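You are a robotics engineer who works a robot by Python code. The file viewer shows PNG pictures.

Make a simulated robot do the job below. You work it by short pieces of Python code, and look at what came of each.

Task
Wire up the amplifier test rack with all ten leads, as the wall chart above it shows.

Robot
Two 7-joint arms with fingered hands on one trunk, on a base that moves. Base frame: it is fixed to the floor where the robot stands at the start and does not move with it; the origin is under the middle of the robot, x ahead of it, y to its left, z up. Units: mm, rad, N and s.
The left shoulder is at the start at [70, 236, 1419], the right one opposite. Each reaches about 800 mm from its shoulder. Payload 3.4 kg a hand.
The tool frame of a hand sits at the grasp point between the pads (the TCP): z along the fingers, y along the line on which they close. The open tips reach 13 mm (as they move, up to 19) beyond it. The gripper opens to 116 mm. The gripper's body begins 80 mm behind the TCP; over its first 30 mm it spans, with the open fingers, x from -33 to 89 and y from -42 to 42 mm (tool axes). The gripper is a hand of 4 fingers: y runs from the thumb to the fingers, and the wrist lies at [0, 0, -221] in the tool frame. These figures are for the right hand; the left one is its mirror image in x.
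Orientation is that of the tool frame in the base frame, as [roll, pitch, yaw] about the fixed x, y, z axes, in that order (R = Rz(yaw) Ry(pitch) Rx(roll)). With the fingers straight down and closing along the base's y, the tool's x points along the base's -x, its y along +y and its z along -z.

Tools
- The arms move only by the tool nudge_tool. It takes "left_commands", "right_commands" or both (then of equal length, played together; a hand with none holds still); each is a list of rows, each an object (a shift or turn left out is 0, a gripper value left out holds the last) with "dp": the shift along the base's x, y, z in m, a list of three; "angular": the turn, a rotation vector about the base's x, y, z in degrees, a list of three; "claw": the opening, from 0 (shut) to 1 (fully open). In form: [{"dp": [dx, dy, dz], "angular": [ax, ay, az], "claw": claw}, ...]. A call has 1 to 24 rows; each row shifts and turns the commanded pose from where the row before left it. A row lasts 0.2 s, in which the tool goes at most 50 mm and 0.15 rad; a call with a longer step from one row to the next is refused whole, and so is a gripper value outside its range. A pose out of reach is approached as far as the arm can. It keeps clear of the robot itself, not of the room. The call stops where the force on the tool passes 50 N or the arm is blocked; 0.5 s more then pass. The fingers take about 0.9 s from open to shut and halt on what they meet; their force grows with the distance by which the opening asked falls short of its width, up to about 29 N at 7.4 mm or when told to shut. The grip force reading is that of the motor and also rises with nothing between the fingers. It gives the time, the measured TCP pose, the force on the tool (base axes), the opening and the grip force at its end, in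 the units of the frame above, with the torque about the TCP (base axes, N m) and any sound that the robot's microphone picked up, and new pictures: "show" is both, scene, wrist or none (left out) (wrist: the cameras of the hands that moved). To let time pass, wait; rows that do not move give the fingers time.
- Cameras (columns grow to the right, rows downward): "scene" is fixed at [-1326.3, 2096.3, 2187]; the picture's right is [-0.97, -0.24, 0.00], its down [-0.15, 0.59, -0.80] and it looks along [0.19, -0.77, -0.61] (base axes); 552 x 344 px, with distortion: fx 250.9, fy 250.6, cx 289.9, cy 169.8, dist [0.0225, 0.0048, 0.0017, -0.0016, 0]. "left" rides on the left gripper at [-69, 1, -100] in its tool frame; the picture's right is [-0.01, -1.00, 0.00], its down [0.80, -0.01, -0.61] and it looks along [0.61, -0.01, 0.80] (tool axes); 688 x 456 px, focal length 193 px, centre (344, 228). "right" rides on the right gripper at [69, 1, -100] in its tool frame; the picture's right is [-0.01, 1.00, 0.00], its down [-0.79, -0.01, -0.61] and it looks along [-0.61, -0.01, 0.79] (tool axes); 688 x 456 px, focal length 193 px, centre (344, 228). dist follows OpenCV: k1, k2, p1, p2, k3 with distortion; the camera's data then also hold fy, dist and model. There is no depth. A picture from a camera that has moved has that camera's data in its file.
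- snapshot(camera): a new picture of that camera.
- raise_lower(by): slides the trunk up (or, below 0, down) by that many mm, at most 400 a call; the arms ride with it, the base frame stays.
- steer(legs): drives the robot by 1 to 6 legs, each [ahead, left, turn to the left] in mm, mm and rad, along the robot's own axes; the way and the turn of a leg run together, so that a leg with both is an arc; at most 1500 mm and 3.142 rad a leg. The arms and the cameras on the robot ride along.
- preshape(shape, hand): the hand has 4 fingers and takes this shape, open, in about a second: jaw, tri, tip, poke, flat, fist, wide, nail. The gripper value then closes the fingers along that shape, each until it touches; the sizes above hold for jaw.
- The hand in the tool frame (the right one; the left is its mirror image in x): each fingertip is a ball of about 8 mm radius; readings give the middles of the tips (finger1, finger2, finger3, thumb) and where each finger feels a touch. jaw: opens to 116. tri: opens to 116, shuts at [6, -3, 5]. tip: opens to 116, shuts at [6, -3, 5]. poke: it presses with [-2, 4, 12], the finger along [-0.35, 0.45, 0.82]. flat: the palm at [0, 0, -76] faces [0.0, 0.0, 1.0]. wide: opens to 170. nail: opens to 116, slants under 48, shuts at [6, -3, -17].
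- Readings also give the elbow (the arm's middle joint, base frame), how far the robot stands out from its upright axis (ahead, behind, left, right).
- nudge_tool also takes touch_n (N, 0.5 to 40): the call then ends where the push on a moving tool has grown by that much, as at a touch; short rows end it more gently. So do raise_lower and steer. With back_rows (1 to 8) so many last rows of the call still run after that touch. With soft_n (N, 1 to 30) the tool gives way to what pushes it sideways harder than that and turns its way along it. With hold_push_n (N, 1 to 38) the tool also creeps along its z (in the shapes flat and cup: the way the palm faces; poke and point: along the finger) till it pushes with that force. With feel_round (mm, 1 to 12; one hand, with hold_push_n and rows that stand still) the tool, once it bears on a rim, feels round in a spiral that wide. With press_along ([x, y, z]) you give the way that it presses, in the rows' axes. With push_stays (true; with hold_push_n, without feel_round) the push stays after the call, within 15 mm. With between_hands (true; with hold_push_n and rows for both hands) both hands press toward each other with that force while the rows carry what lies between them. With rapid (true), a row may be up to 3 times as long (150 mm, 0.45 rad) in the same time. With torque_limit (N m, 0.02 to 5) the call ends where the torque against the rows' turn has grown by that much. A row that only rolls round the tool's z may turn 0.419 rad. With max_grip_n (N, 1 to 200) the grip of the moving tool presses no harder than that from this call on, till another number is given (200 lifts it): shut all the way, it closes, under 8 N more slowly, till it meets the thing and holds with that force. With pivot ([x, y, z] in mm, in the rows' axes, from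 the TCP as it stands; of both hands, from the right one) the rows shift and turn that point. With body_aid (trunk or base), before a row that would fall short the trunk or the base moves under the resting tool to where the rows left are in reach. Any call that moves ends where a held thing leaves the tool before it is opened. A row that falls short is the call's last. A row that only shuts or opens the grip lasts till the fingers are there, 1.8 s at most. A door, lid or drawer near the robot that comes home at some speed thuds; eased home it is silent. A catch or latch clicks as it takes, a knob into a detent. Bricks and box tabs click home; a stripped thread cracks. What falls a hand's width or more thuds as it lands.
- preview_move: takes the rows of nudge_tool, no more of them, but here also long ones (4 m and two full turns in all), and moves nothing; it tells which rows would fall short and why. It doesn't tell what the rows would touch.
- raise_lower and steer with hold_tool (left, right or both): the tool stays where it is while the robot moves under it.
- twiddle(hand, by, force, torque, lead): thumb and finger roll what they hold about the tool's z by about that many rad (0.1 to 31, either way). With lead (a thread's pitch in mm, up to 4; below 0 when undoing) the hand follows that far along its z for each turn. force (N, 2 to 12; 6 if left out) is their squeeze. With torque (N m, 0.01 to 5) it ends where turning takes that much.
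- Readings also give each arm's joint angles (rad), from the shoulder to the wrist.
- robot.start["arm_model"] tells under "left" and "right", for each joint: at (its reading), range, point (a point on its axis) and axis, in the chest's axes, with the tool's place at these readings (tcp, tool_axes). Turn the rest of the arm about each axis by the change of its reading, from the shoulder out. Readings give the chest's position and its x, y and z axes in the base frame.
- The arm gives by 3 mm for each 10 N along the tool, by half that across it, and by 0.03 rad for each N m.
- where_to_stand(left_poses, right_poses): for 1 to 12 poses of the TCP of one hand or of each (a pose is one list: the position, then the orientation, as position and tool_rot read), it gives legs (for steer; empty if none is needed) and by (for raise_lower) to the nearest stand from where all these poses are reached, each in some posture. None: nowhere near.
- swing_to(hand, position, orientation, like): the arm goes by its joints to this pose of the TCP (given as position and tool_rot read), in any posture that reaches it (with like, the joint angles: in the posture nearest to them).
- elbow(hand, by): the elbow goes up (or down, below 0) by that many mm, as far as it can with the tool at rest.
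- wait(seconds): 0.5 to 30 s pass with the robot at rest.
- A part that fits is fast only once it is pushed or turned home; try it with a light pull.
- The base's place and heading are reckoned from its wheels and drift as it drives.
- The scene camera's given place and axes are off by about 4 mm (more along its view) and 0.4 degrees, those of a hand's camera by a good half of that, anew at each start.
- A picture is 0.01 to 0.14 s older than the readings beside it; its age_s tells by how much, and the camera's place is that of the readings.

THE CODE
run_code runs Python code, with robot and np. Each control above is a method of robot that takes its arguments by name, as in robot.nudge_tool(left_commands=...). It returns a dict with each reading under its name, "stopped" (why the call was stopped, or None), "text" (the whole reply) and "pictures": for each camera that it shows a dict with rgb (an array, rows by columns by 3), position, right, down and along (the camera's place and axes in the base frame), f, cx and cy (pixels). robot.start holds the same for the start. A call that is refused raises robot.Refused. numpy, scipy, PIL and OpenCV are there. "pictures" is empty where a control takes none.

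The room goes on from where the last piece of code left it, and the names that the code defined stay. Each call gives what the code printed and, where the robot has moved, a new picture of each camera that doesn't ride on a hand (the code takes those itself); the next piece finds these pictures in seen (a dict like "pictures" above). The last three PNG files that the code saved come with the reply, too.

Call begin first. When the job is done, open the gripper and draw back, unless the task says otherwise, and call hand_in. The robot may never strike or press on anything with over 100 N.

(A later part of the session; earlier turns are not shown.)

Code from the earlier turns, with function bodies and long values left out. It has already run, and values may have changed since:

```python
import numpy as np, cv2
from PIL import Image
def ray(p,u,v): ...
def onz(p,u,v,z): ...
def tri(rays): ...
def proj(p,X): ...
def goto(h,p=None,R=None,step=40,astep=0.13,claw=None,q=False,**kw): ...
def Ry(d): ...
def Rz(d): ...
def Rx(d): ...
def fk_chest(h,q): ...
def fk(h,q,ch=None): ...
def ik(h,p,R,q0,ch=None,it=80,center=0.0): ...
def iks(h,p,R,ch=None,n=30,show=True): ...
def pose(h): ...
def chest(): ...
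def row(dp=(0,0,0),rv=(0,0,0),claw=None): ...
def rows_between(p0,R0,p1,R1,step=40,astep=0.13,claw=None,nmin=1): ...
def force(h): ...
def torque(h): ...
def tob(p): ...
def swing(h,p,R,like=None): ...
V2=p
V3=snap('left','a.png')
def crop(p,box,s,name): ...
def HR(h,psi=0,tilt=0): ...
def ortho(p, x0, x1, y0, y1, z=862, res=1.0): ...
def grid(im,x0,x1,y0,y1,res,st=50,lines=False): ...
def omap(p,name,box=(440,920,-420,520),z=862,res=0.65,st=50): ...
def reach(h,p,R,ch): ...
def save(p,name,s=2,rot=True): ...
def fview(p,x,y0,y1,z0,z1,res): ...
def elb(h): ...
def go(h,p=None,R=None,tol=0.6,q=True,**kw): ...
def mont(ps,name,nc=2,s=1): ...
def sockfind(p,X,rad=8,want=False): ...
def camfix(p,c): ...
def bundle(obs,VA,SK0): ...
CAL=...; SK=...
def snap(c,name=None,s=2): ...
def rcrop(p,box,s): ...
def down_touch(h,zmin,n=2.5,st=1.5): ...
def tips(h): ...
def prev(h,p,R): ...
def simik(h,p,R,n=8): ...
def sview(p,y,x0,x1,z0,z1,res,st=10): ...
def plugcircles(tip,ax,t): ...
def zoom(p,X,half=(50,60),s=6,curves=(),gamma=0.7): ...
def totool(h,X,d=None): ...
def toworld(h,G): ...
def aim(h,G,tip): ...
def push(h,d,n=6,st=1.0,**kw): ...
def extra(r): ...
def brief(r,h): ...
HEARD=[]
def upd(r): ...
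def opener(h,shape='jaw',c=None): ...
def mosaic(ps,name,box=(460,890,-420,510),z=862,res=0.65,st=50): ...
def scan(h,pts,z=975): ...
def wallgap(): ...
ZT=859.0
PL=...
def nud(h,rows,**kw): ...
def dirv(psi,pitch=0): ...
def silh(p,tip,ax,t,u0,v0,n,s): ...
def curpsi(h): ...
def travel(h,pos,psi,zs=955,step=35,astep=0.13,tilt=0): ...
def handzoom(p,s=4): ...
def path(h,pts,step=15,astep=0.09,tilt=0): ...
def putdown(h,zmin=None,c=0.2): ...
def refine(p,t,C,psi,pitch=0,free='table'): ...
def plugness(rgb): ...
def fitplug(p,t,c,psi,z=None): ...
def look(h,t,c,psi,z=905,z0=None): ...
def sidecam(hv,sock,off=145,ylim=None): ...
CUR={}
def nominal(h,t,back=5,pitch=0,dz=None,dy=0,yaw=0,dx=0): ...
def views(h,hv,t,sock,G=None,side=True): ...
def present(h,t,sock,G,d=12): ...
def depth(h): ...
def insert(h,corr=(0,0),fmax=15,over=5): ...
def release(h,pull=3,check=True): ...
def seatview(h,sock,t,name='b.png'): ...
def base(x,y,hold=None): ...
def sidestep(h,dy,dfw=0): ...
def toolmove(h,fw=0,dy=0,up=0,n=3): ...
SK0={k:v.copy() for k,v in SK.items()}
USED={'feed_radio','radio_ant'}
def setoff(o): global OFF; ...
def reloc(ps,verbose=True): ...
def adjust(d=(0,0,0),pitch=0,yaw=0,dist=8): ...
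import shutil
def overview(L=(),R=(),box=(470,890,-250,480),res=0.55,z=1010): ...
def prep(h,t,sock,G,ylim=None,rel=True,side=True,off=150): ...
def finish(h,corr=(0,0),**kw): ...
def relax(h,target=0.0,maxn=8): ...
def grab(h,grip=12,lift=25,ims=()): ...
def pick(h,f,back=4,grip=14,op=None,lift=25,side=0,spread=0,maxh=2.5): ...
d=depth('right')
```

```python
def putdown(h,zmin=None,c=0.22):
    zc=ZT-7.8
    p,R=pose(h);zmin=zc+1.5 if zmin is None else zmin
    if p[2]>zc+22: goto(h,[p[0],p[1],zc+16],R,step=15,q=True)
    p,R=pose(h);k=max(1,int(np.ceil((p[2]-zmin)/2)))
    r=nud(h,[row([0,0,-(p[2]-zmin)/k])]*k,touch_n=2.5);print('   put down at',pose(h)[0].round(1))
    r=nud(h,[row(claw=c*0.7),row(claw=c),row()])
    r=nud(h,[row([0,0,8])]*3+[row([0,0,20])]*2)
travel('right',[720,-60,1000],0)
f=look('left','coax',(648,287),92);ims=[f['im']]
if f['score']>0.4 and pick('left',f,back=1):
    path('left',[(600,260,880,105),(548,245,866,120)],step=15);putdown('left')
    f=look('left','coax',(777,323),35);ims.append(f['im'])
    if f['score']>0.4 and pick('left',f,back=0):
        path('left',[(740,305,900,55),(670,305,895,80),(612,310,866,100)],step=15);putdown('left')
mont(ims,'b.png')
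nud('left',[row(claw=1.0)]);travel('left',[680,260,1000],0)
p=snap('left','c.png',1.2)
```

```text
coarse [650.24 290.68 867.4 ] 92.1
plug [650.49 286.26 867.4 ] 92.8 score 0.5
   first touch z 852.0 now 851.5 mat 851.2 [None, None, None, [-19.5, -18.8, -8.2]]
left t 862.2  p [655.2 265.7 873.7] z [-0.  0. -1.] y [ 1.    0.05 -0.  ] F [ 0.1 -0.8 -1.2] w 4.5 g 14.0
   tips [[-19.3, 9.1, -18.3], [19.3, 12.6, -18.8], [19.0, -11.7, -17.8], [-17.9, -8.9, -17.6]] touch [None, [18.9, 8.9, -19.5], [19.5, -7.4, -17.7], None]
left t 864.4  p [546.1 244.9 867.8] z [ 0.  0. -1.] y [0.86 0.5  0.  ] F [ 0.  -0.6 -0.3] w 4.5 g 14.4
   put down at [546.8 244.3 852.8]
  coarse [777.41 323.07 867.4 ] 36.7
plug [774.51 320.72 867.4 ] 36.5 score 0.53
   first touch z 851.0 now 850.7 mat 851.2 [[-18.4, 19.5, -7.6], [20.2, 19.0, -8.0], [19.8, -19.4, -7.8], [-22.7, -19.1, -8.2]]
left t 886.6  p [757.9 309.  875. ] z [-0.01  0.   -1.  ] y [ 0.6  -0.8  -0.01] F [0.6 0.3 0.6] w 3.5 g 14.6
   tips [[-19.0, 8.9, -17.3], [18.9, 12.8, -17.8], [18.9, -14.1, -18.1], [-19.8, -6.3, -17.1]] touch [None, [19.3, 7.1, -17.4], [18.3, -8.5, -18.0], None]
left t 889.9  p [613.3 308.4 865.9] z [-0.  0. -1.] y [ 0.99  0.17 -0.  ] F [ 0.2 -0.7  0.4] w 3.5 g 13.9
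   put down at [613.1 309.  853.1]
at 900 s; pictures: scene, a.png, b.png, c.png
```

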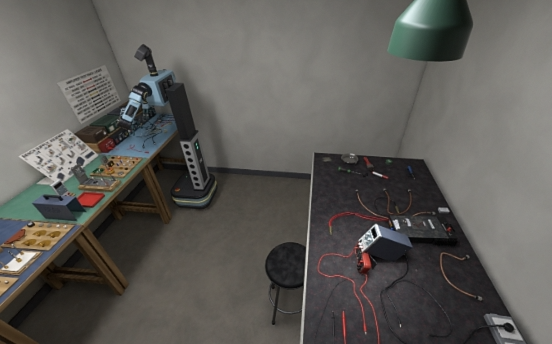

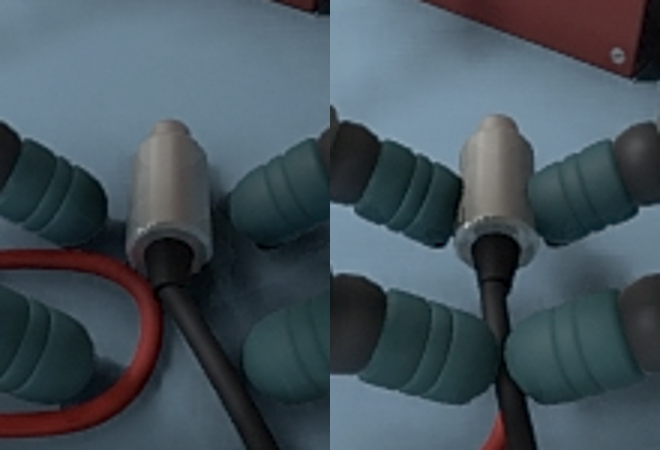

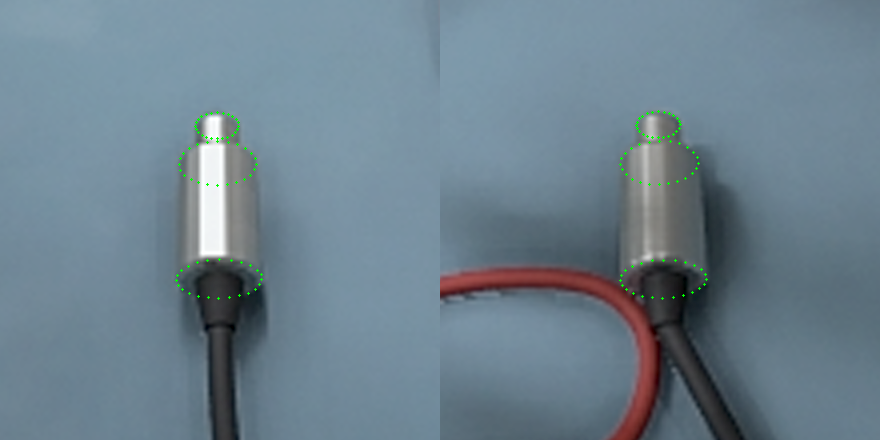

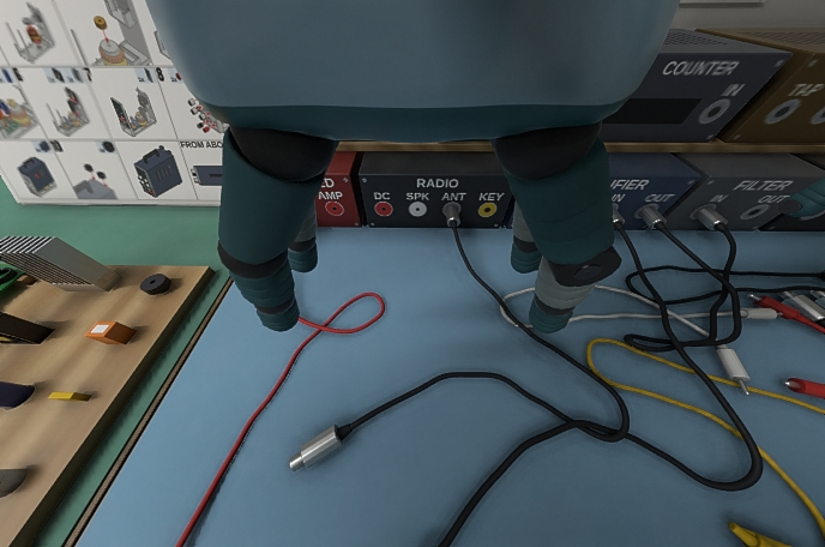

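```python
go('left',[660,400,1020],HR('left'),tol=8);go('right',[690,-60,980],HR('right'),tol=8)
base(260,170,hold='both')
f=look('right','rca',(593,-167),-128);print(wallgap())
Image.fromarray(f['im']).save('a.png');save(f['p'],'b.png',1.1)
```

```text
base [261.7 170.5   0. ] None L [ 659.  399. 1020.] R [690. -61. 981.]
  coarse [ 592.56 -171.55  865.  ] -129.1
plug [ 593.6 -170.2  865. ] -129.1 score 0.58
191.4536032578759
at 912 s; pictures: scene, a.png, b.png
```

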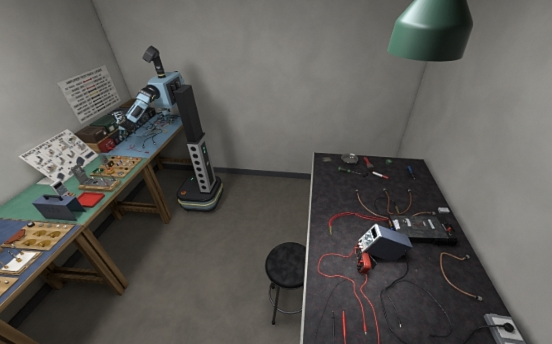

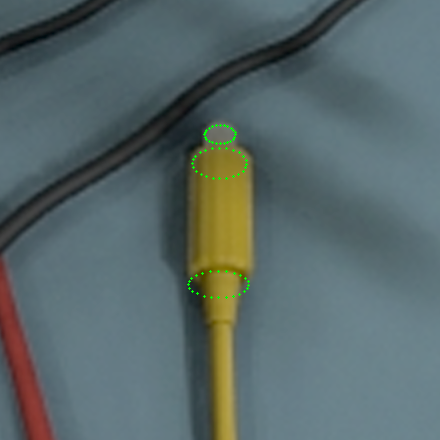

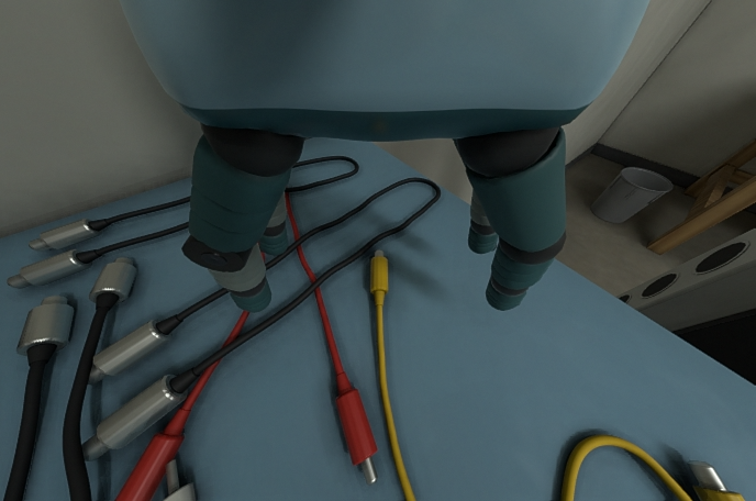

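```python
PL['rca']=dict(r=6.5,L=28,pr=3.6,pl=8.5)
ok=pick('right',f,back=4,grip=12)
if ok:
    go('left',[690,150,1000],HR('left'),tol=8)
    path('right',[(560,-215,880,-128),(480,-295,895,-128)],step=15);tips('right');print(wallgap())
    p=snap('left');omap(p,'b.png',(500,760,-200,150),res=0.5)
    p=snap('right','c.png',1.1)
```

```text
first touch z 851.4 now 851.2 mat 851.2 [[17.4, 16.4, -9.1], [-19.5, 16.1, -8.6], None, None]
right t 923.3  p [ 607.8 -150.3  874.9] z [ 0.  0. -1.] y [ 0.78 -0.63 -0.  ] F [-0.  -0.1  0. ] w 0.2 g 12.7
   tips [[19.8, 6.8, -16.6], [-19.4, 11.8, -18.4], [-19.2, -11.2, -18.1], [18.5, -5.0, -16.6]] touch [None, [-18.5, 7.4, -17.3], [-19.2, -5.2, -18.8], None]
right t 930.1  p [ 482.  -296.1  894.5] z [-0.  0. -1.] y [ 0.79 -0.62 -0.  ] F [ 0.4 -0.2 -0.1] w 0.2 g 11.9
   tips [[19.8, 6.8, -16.6], [-19.4, 11.8, -18.4], [-19.2, -11.2, -18.1], [18.5, -5.0, -16.6]] touch [None, [-18.1, 6.3, -15.3], [-19.0, -5.2, -17.4], None]
55.803548576352114
at 930 s; pictures: scene, a.png, b.png, c.png
```

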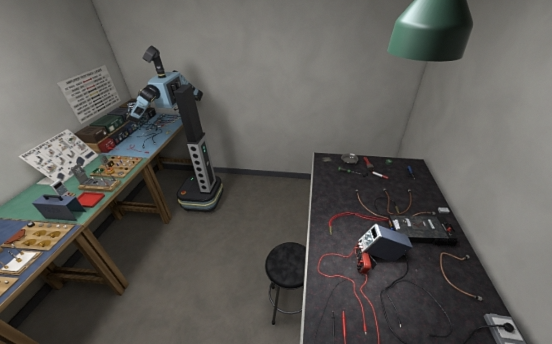

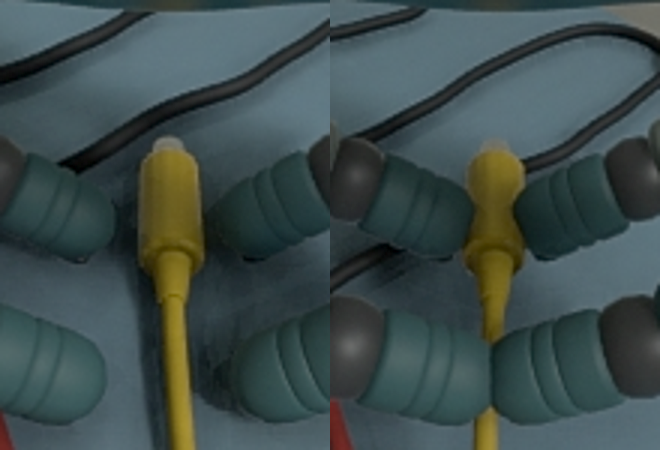

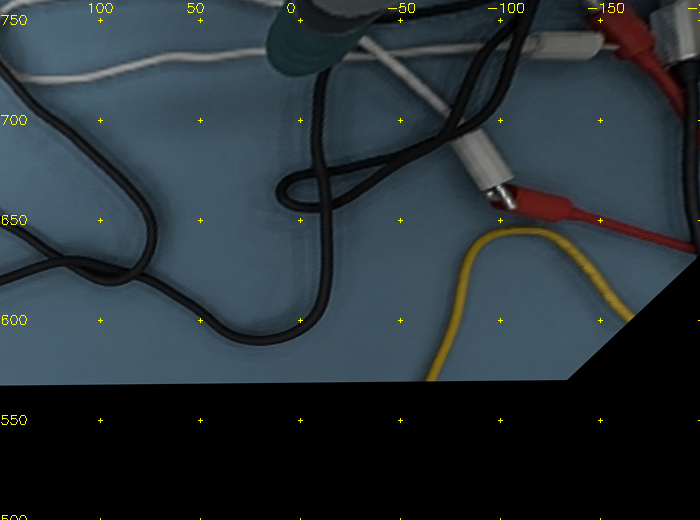

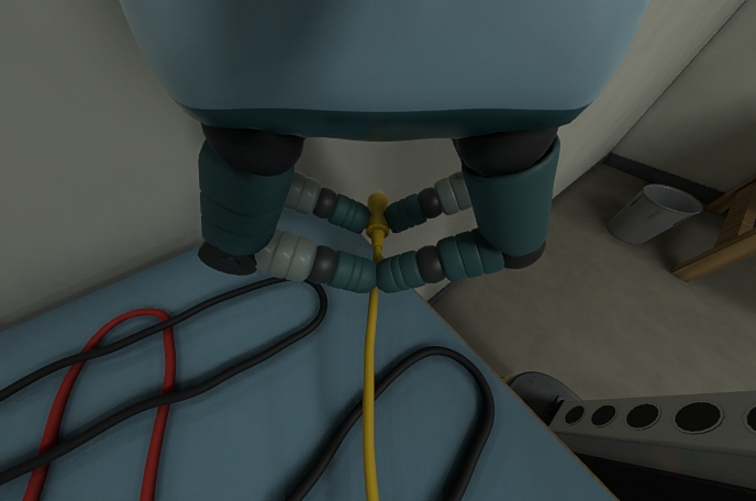

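```python
go('left',[690,380,1020],HR('left'),tol=8)
path('right',[(540,-200,1000,-115),(620,-80,1040,-80)],step=20)
base(350,130,hold='both')
path('right',[(720,20,1020,-35),(775,48,950,0),(785,46,900,0)],step=20);tips('right')
p=snap('right','b.png',1.1)
prep('right','rca','amp_key',nominal('right','rca',back=4))
```

```text
right t 938.0  p [ 621.1  -82.  1039. ] z [-0.01  0.   -1.  ] y [ 0.98  0.18 -0.01] F [-0.2 -0.4 -1.1] w 0.2 g 12.1
base [345.3 128.6   0. ] None L [ 689.  381. 1020.] R [ 620.  -82. 1039.]
right t 948.2  p [785.8  44.8 900. ] z [ 0. -0. -1.] y [-0.  1. -0.] F [-0.4 -0.1 -0.3] w 0.2 g 12.0
   tips [[19.8, 6.8, -16.6], [-19.3, 10.3, -17.9], [-18.3, -9.8, -18.6], [18.5, -5.0, -16.6]] touch [None, [-17.2, 5.4, -10.4], [-16.2, -4.5, -10.2], None]
left t 954.7  p [790.7 193.5 927.6] z [ 0.09 -0.63 -0.77] y [-0.99 -0.14  0.  ] F [-0.1  0.7 -0.6] w 115.5 g 0.1
   q [0.531, 0.63, -1.117, 1.41, 1.449, -0.761, -2.644] elbow [ 550.  504. 1223.]
reloc 10 ['radio_spk', 'amp_key', 'feed_amp', 'radio_dc', 'radio_spk', 'radio_key', 'radio_spk', 'radio_key', 'amp_dc', 'swr_tx'] off [-0.1 -4.7 -5.3] rms px 0.77
right t 957.4  p [819.9  44.6 881. ] z [ 0. -0. -1.] y [ 0.01  1.   -0.  ] F [-0.5 -0.7 -0.5] w 0.2 g 11.8
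tip-socket [-11.4   1.1  -0.1] axis [ 1.   -0.01  0.01]
at 957 s; pictures: scene, b.png, a.png
```

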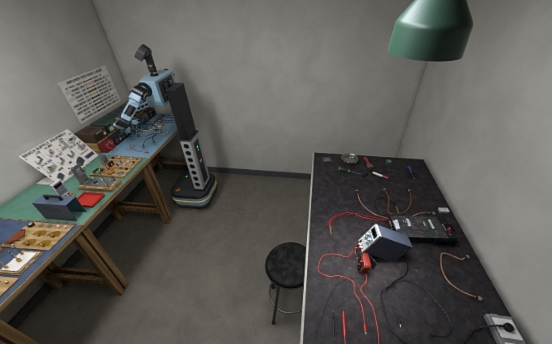

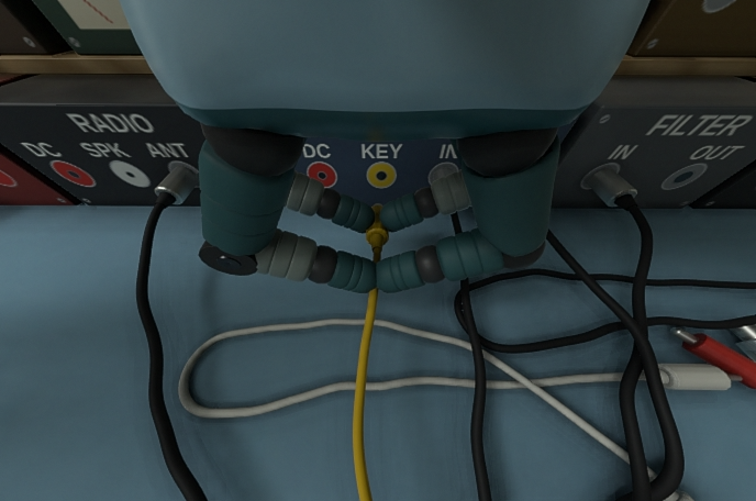

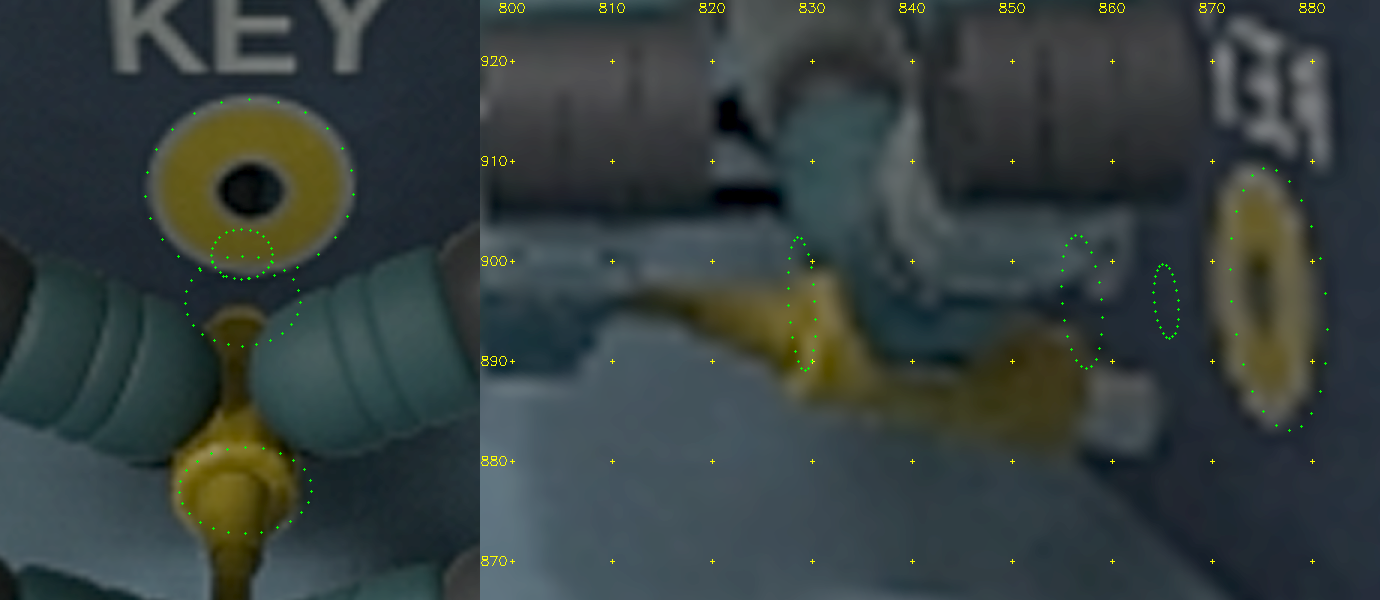

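```python
adjust((0,0.7,-11.8),pitch=-14.8)
views('right','left','rca','amp_key')
```

```text
right t 959.3  p [825.3  43.2 881.5] z [ 0.26  0.   -0.97] y [0. 1. 0.] F [-0.6 -0.5 -0.3] w 0.2 g 12.1
tip-socket [-8.4  0.6 -0. ] axis [ 1. -0.  0.]
at 959 s; pictures: scene, a.png
```

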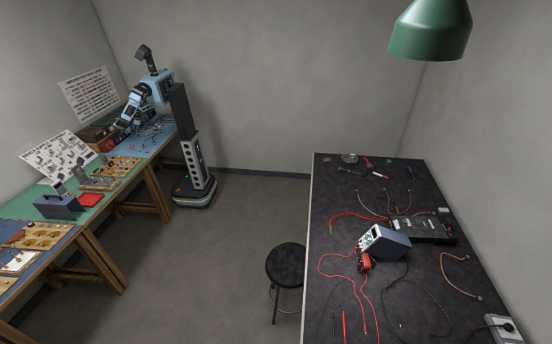

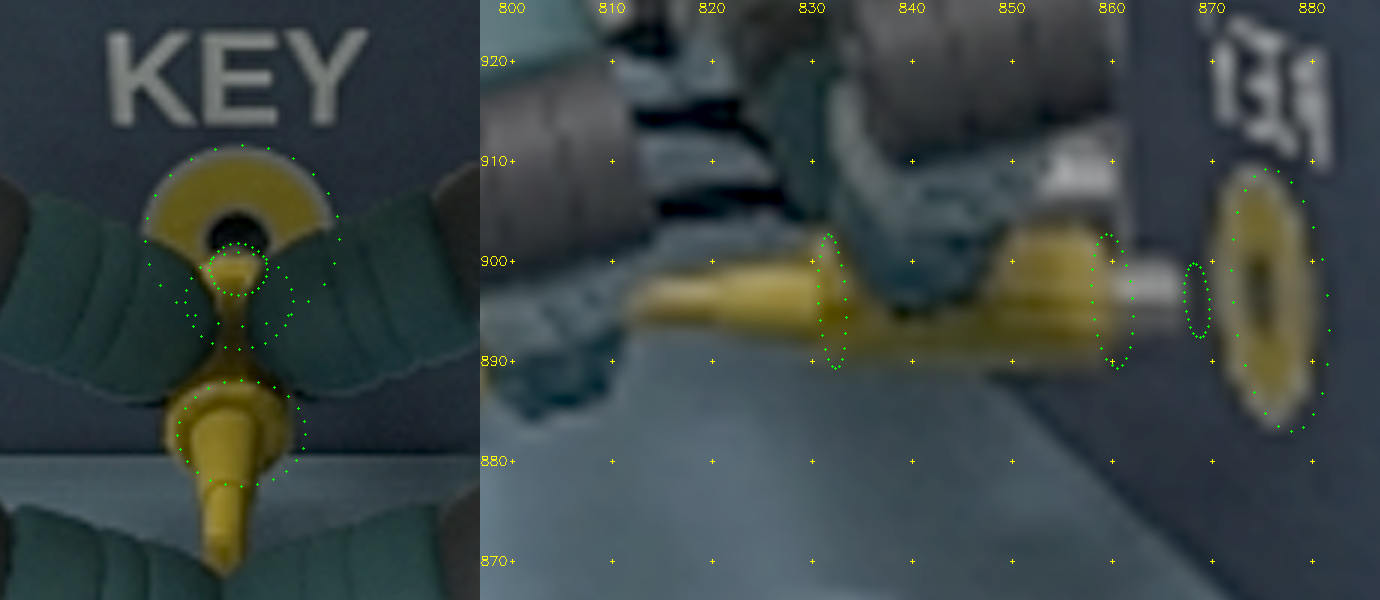

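```python
finish('right',(-0.7,-0.2),fmax=13)
```

```text
d [-2.7 -0.8  0.6] F [0.1 0.8 0.5]
  d [ 0.1 -0.7  1. ] F [-0.7 -0.3  0.8] g 11.7 
  d [1.1 0.5 2.2] F [-1.5 -0.8 -0.1] g 12.0 
  d [2.3 0.5 2.1] F [-3.9 -0.2 -0.3] g 12.0 
  d [ 3.7 -0.3  1.5] F [-4.6  0.2  0.1] g 12.0 
  d [ 4.2 -0.3  1.2] F [-7.2  0.6  0.3] g 12.3 
  d [6.2 0.9 1.6] F [-9.4  0.   0.5] g 12.0 
  d [7.7 1.2 2. ] F [-9.2  0.2  1.2] g 12.1 
   >>> heard snap at 969.2
  d [10.2 -0.7  2.2] F [-8.8  0.1  2.1] g 11.7 
  d [10.5 -0.7  2.1] F [-11.9  -0.3   1.4]
SNAP
   pull 1.9
   pull moved -0.6
at 979 s; pictures: scene, b.png
```

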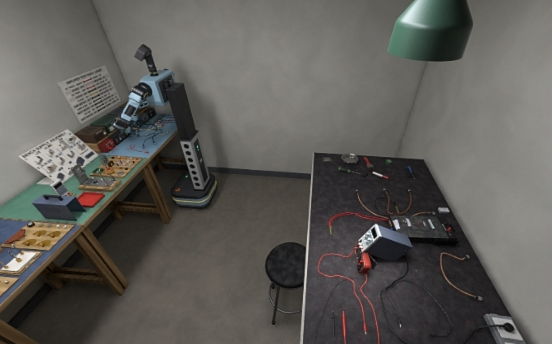

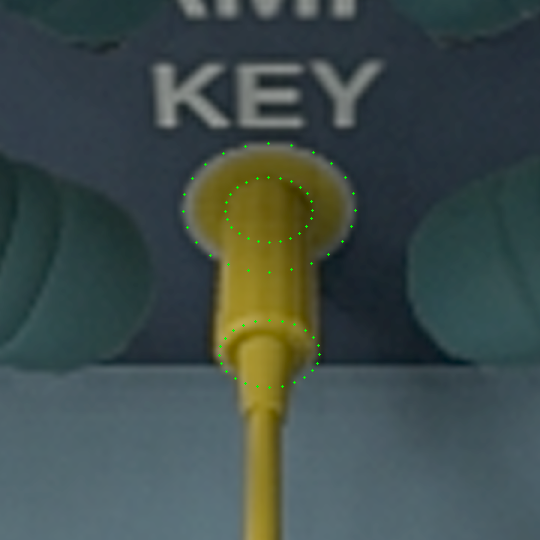

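```python
goto('left',[750,280,1000],HR('left',-40,20),q=True);travel('left',[700,380,1010],0,zs=1010)
M=overview(R=[(780,20),(690,20),(635,0),(700,-120)],box=(470,850,-260,260),res=0.5)
```

```text
elbow guard 26 -> 49
   elbow guard 36 -> 74
at 993 s; pictures: scene, a.png
```

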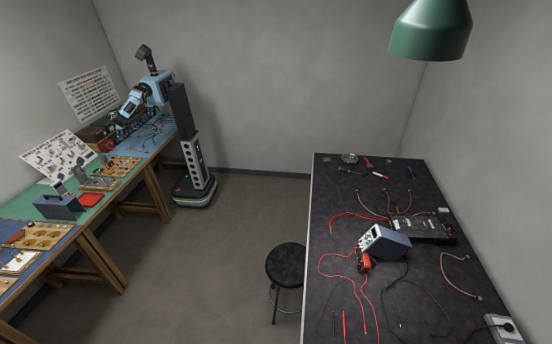

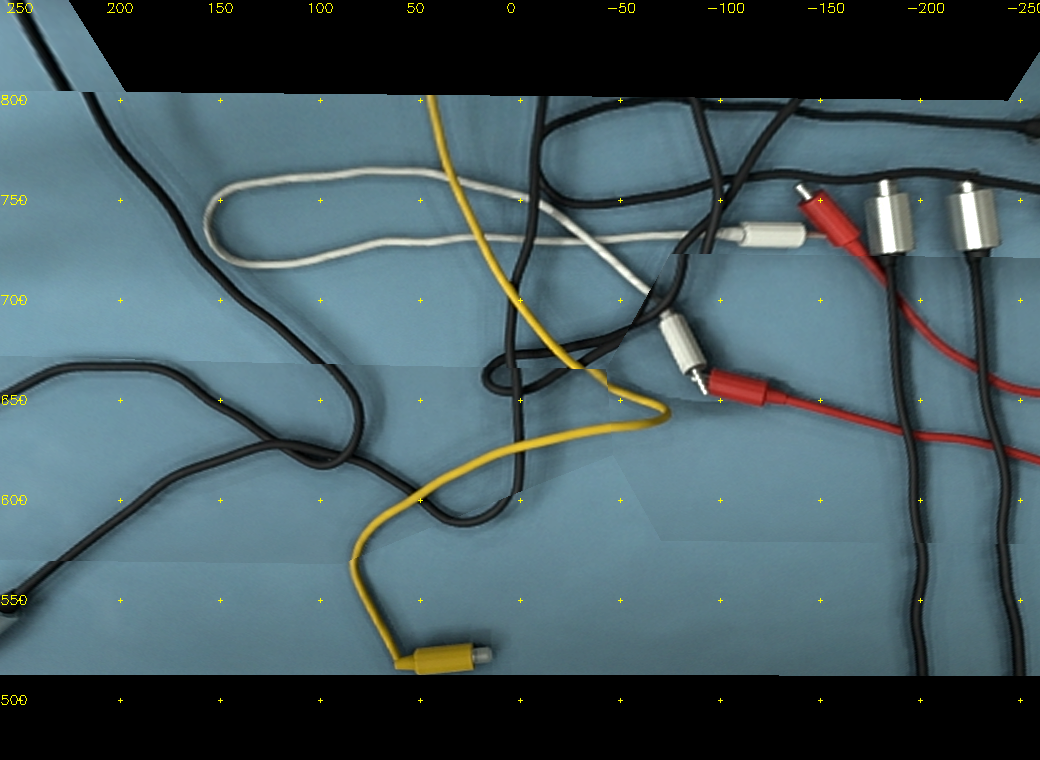

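```python
base(250,185,hold='both')
f=look('right','rca',(520,38),-86);Image.fromarray(f['im']).save('c.png')
if f['score']>0.4 and pick('right',f,back=4,grip=12):
    shutil.copy('a.png','b.png')
    path('right',[(560,70,950,-70),(650,100,1010,-40)],step=20)
    base(350,185,hold='both')
    path('right',[(760,150,960,-5),(785,158,900,0)],step=20);tips('right')
    prep('right','rca','radio_key',nominal('right','rca',back=4,dz=-9.5,pitch=-12))
```

```text
base [249.9 183.5   0. ] None L [ 701.  379. 1011.] R [ 700. -121. 1007.]
  coarse [521.17  34.63 865.5 ] -84.8
plug [520.94  35.7  865.5 ] -84.2 score 0.58
   first touch z 851.8 now 851.7 mat 851.2 [None, [-18.9, 16.2, -8.0], [-18.8, -15.7, -9.0], [18.6, -17.0, -9.1]]
right t 1012.8 STOP:stopped in row 2 (right hand): the held thing left the tool p [518.5  58.8 850.4] z [ 0. -0. -1.] y [0.99 0.1  0.  ] F [ 0.6 -0.8  1.1] w 2.1 g 11.9
   tips [[18.4, 4.4, -20.8], [-18.7, 12.1, -18.6], [-19.1, -11.2, -17.9], [19.4, -5.6, -18.8]] touch [None, [-18.9, 5.5, -18.0], [-19.1, -5.6, -17.0], None]
right t 1016.5  p [ 650.    99.6 1010.4] z [ 0.  0. -1.] y [0.64 0.77 0.  ] F [ 0.6 -1.  -0.4] w 2.0 g 12.4
base [348.5 186.2   0. ] None L [ 699.  381. 1010.] R [ 649.  102. 1009.]
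right t 1023.6  p [785.3 157.4 899.2] z [-0. -0. -1.] y [ 0.  1. -0.] F [-0.1  0.4  0.1] w 2.0 g 12.1
   tips [[18.4, 4.4, -20.8], [-19.4, 10.5, -18.7], [-19.3, -9.3, -19.3], [19.4, -5.6, -18.8]] touch [None, [-18.9, 4.6, -16.5], [-18.9, -5.4, -15.7], None]
left t 1029.6  p [791.9 306.9 928.4] z [ 0.09 -0.63 -0.77] y [-0.99 -0.14  0.  ] F [ 0.6 -0.7 -0.8] w 115.5 g 0.0
   q [0.489, 0.733, -1.061, 1.422, 1.562, -0.791, -2.787] elbow [ 534.  589. 1233.]
reloc 8 ['feed_amp', 'radio_key', 'feed_amp', 'radio_dc', 'radio_spk', 'feed_amp', 'radio_spk', 'spk'] off [-1.  -5.7 -8.6] rms px 1.53
right t 1032.3  p [822.5 154.9 884.1] z [ 0.21 -0.   -0.98] y [ 0.  1. -0.] F [-0.2  0.  -0.3] w 2.0 g 12.0
tip-socket [-11.6  -1.2   1.3] axis [ 1.   -0.01  0.  ]
at 1032 s; pictures: scene, c.png, b.png, a.png
```

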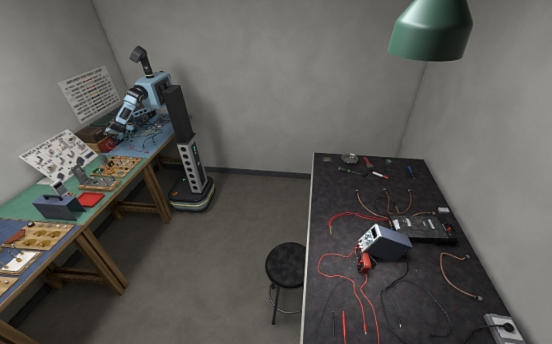

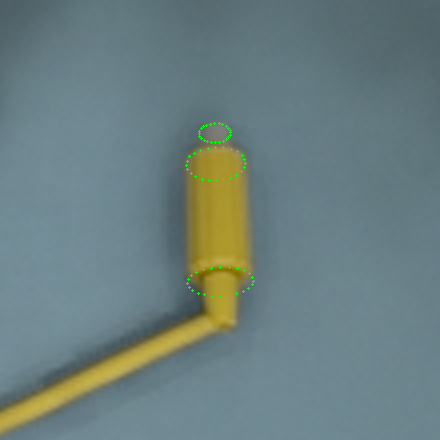

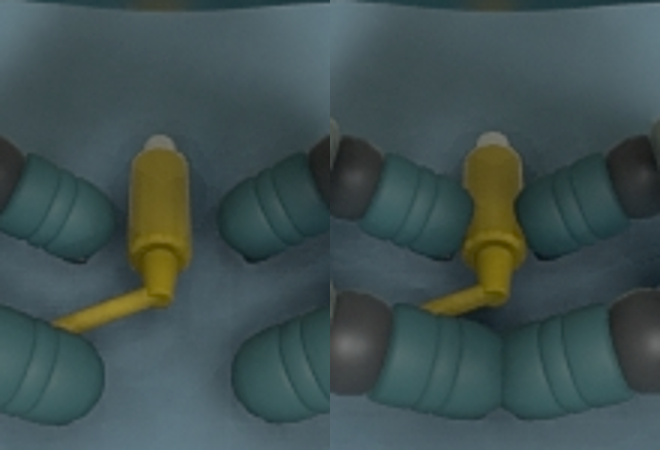

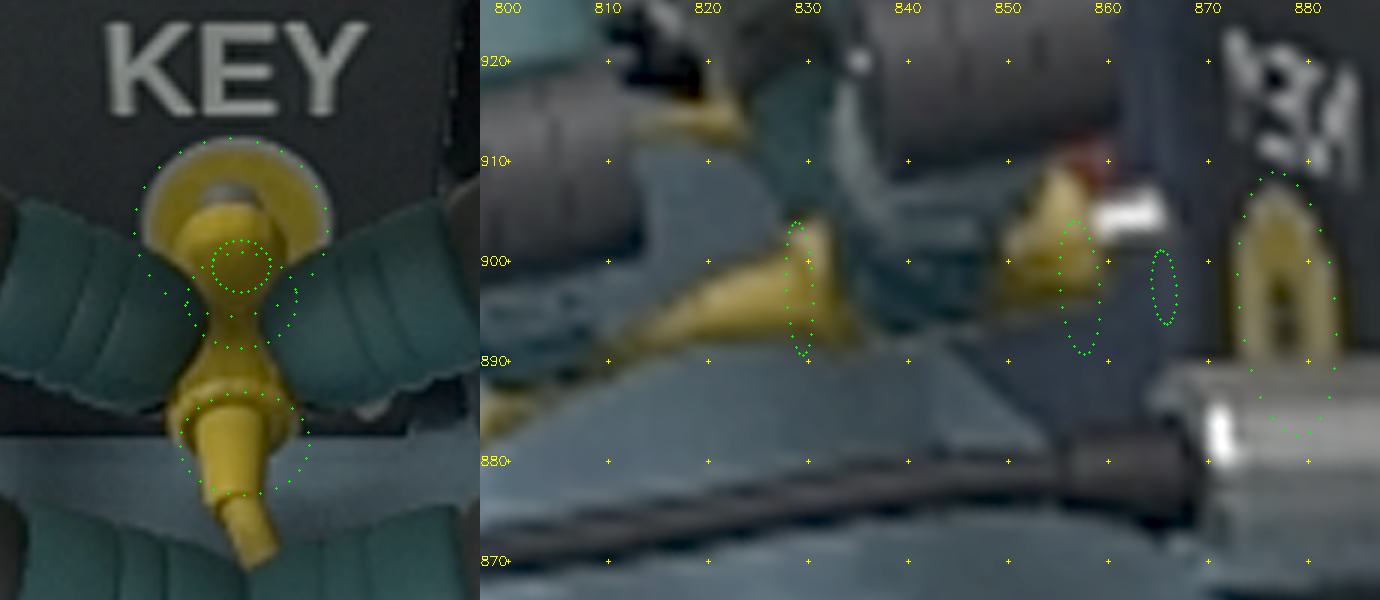

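```python
adjust((-0.7,1.9,7.9),pitch=11)
views('right','left','rca','radio_key')
```

```text
right t 1034.8  p [823.  155.  884.8] z [ 0.01  0.01 -1.  ] y [-0.01  1.    0.01] F [ 0.2 -0.  -0.1] w 1.8 g 11.7
tip-socket [-8.5  1.3  1.1] axis [ 1.    0.01 -0.01]
at 1035 s; pictures: scene, a.png
```

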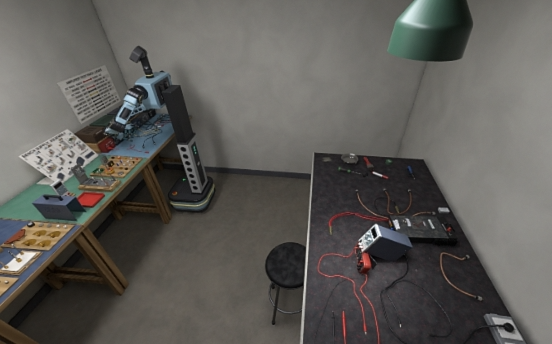

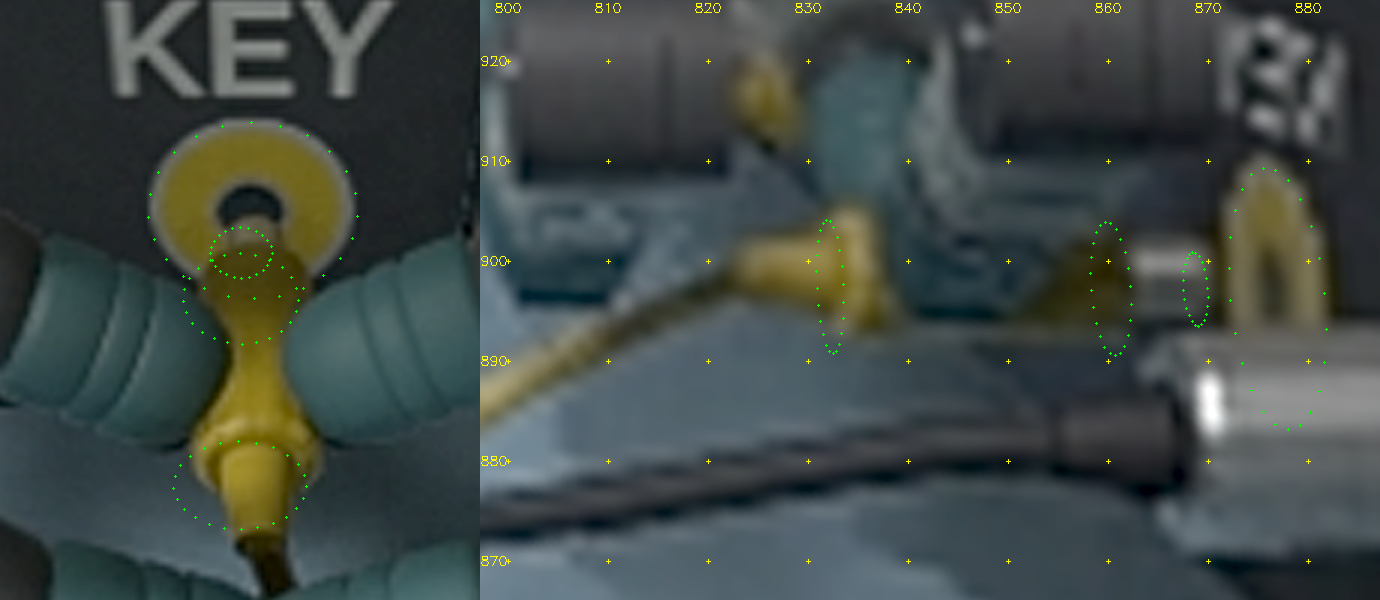

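```python
finish('right',(0,-1.2),fmax=13)
```

```text
d [-1.6  0.3 -0.6] F [ 0.1 -0.4 -0.4]
  d [ 1.   0.4 -0.9] F [-1.7  0.4 -0.2] g 11.4 
  d [ 2.2  1.4 -0.9] F [-4.1 -0.2  0.7] g 12.4 
  d [ 1.8  1.1 -1.6] F [-5.1 -0.7  1. ] g 12.1 
  d [ 5.8  1.1 -1. ] F [-6.7 -0.8  1.1] g 11.9 
  d [ 7.3  0.8 -0.7] F [-6.  -1.   0.9] g 12.1 
  d [7.6 2.2 0. ] F [-6.4  0.8  0.5] g 12.4 
  d [9.9 0.6 0. ] F [-7.3  1.3  1.1] g 12.4 
  d [12.9  0.8 -0.4] F [-8.1 -0.7  1.2] g 12.1 
  d [14.7  0.8 -1.3] F [-9.1 -0.2  1.8] g 11.6 
no snap
tip-socket [14.7  0.8 -1.3] axis [ 1.    0.01 -0.  ]
at 1046 s; pictures: scene, a.png
```

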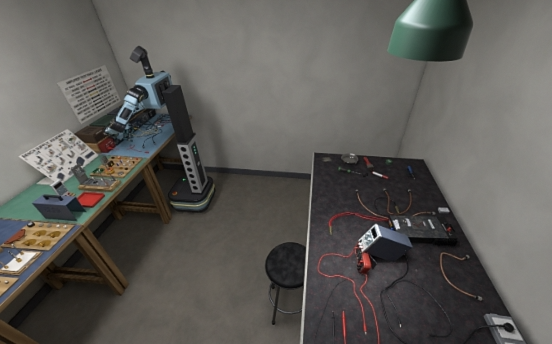

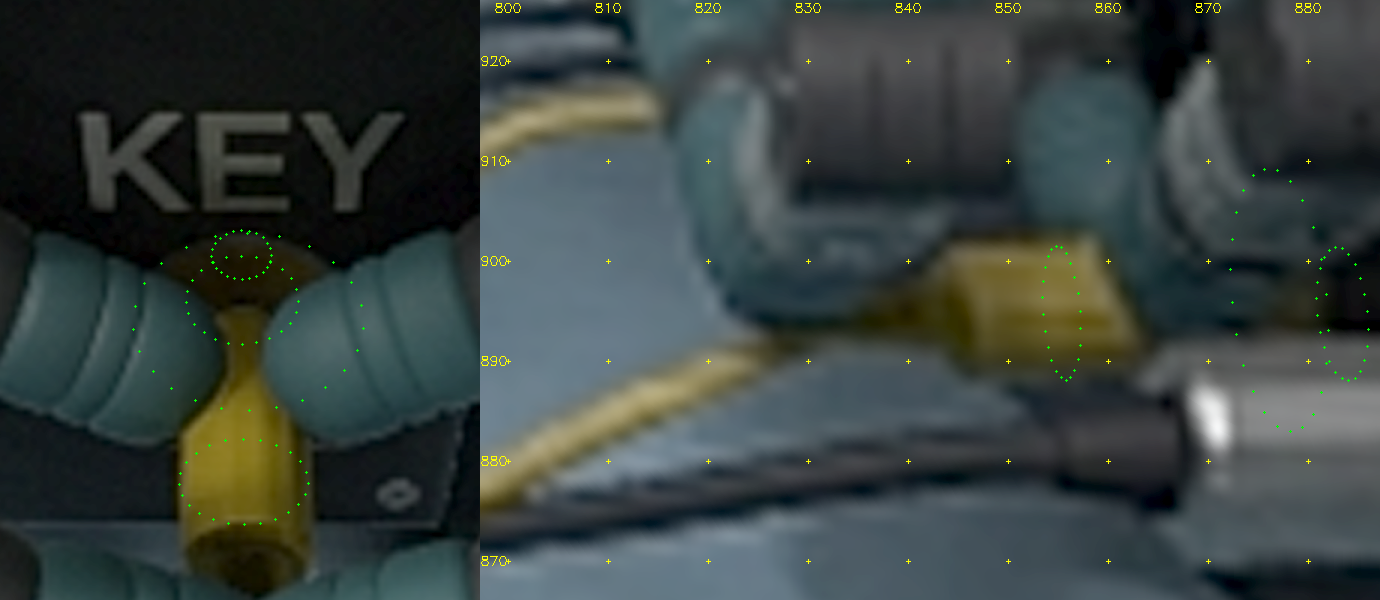

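```python
def seat(h,gap=4,dy=0,fmax=22,first=True):
    t=CUR['t'];sock=CUR['sock'];m=PL[t];X=SK[sock]
    if first:
        relax(h,-1);op=(2*m['r']+8)/116
        nud(h,[row(claw=op*0.7),row(claw=op),row()]);nud(h,[row([-1,0,6])]*4+[row([-3,0,12])]*2)
    x=X[0]-gap-m['L']+8-19
    go(h,[x,X[1]+dy,X[2]+45],HR(h,0),tol=2)
    upd(robot.preshape(shape='jaw',hand=h));op=(2*m['r']+12)/116;nud(h,[row(claw=op)])
    go(h,[x,X[1]+dy,X[2]+28],HR(h,0),tol=1)
    im0=seatview(h,sock,t,None)
    r=goto(h,[x,X[1]+dy,X[2]+3.5],HR(h,0),step=3,touch_n=3,q=True);p1=snap(h)
    if r['stopped']: mont([im0,handzoom(p1,3.6)],'a.png');return False
    r=nud(h,[row(claw=op*0.7),row(claw=op*0.45),row(claw=0.0)]+[row()]*3,max_grip_n=200);brief(r,h);tips(h)
    n0=len(HEARD);x0=pose(h)[0][0];ok=False
    for i in range(12):
        F=force(h);lat=np.where(np.abs(F)>1.2,np.clip(F*0.15,-0.5,0.5),0)
        r=nud(h,[row([1,lat[1],lat[2]]),row([1,0,0]),row(),row(),row()]);print('  moved',round(pose(h)[0][0]-x0,1),'F',force(h).round(1),r['stopped'] or '')
        if len(HEARD)>n0: ok=True;nud(h,[row([1,0,0]),row(),row(),row()]);break
        if r['stopped'] or force(h)[0]<-fmax or pose(h)[0][0]>X[0]-35: break
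    print('SNAP' if ok else 'no snap')
    relax(h,0);relax(h,3);relax(h,0)
    nud(h,[row(claw=op*0.7),row(claw=op),row()]);nud(h,[row([0,0,6])]*4)
    mont([im0,seatview(h,sock,t,None)],'b.png');nud(h,[row([-3,0,12])]*2)
    if ok: USED.add(sock)
    return ok
seat('right',gap=4,dy=0.5)
```

```text
pull -0.2
right t 1059.7  p [833.2 155.3 899.5] z [-0.01 -0.01 -1.  ] y [ 0.    1.   -0.01] F [0.  0.9 1.9] w 3.0 g 28.7
   tips [[19.3, 5.1, 3.9], [-19.0, 9.6, 3.5], [-19.7, -12.3, 3.7], [19.4, -4.3, 3.4]] touch [None, [-18.7, 4.5, 5.0], [-19.1, -6.5, 6.5], None]
  moved 0.2 F [-3.3 -0.2 -0.5] 
  moved 1.7 F [-8.  -0.2 -1.8] 
  moved 2.1 F [-12.2  -0.3  -0.3] 
  moved 2.1 F [-14.8  -0.1   0.1] 
  moved 3.1 F [-19.7   0.2   1.3] 
  moved 4.3 F [-20.9   0.1   3.7] 
  moved 6.2 F [-21.5  -1.    3. ] 
   >>> heard snap at 1068.5
  moved 10.4 F [-17.1  -0.2   4.3] 
SNAP
   pull 2.2
at 1077 s; pictures: scene, b.png
```

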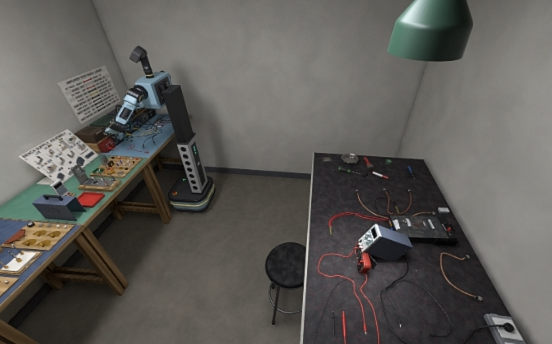

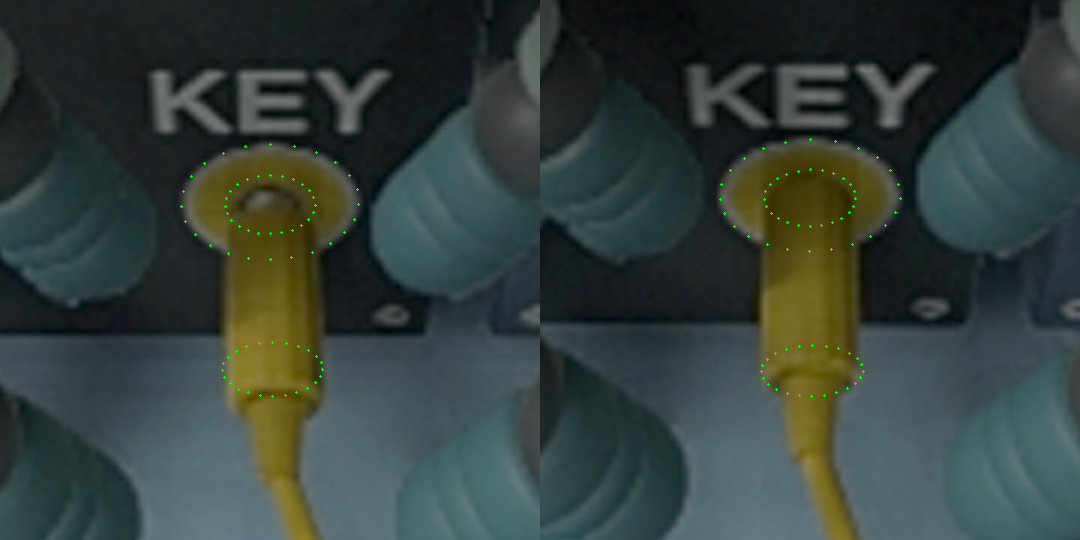

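```python
goto('left',[750,380,1000],HR('left',-40,20),q=True);travel('left',[700,420,1010],0,zs=1010)
M=overview(R=[(790,80),(700,80),(710,-80),(815,-80),(815,-240),(730,-230)],box=(540,880,-420,260),res=0.5)
```

```text
at 1093 s; pictures: scene, a.png
```

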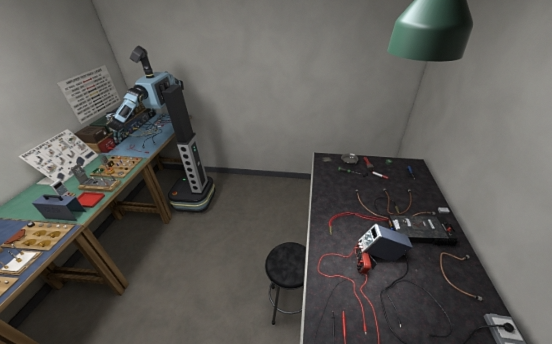

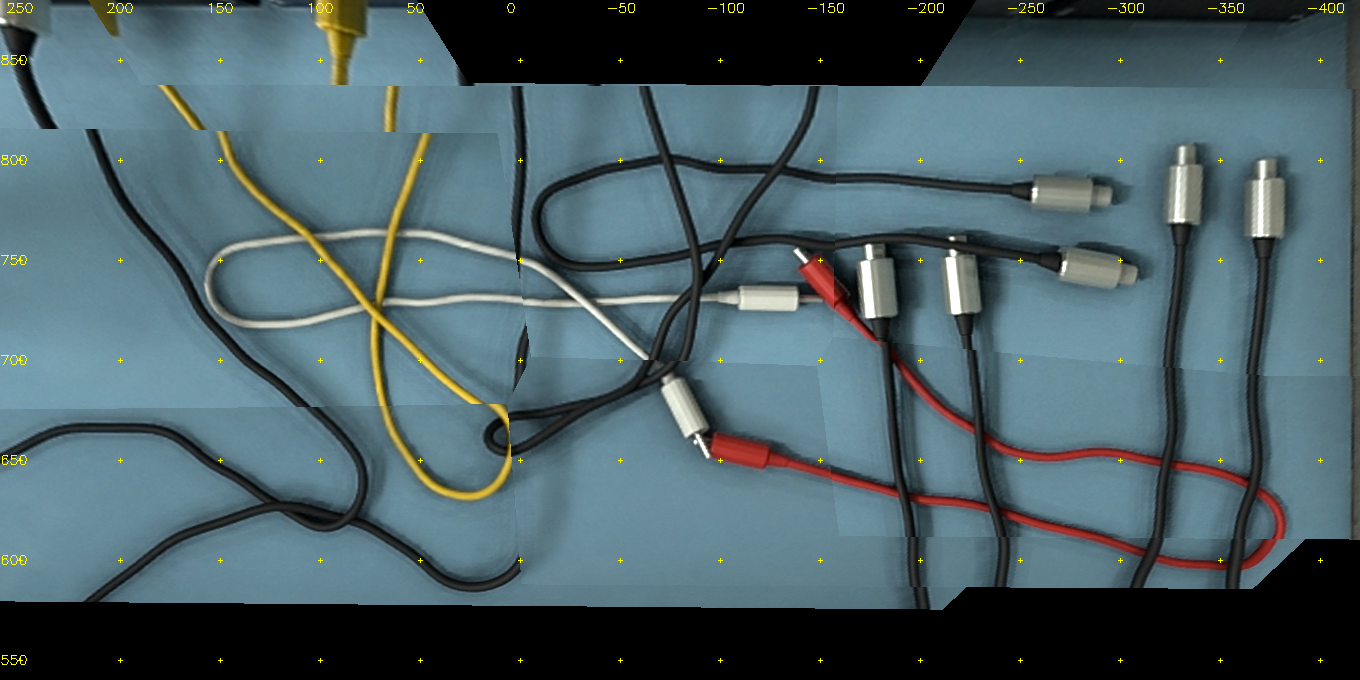

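```python
a,b=camfix(V2,CAL['left']),camfix(V3,CAL['left'])
for u,v in [((595,276),(313,3)),((1011,281),(965,42))]: print('chart',tri([ray(a,u[0]/2,u[1]/2),ray(b,v[0]/2,v[1]/2)]))
def onx(p,u,v,x):
    o,d=ray(p,u,v);return o+d*(x-o[0])/d[0]
xw=tri([ray(a,1011/2,281/2),ray(b,965/2,42/2)])[0][0]+2
for p_,uv in [(a,(1255,0)),(a,(1140,275)),(a,(1035,535)),(b,(1118,0)),(b,(948,368))]: print(onx(p_,uv[0]/2,uv[1]/2,xw))
for k,u in [('dummy',(1064,747)),('watt_out',(1048,650))]: print(k,onx(a,u[0]/2,u[1]/2,SK0[k][0]+5),SK[k])
travel('left',[720,140,1080],-80,tilt=35,zs=1080)
go('right',[740,-130,950],HR('right',-90),tol=5)
p=snap('left','a.png',1.3);print(pose('left'),p['position'])
```

```text
chart (array([1133.36,  322.68, 1446.46]), [1.4395567225886783, 1.4395567225888064])
chart (array([1125.03, -229.6 , 1449.63]), [1.9792641131708357, 1.979264113170689])
[1127.03 -403.58 1723.95]
[1127.03 -402.74 1458.04]
[1127.03 -407.93 1050.37]
[1127.03 -398.43 1487.98]
[1127.03 -408.9  1079.24]
dummy [ 880.65 -294.75  891.2 ] [ 871.56 -292.65  896.1 ]
watt_out [ 940.95 -289.    992.73] [ 931.87 -291.57  995.5 ]
(array([ 719.67,  141.7 , 1079.  ]), array([[ 0.14, -0.98,  0.1 ],
       [-0.8 , -0.17, -0.57],
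       [ 0.58,  0.  , -0.82]])) [ 699.06  257.08 1118.25]
at 1104 s; pictures: scene, a.png
```

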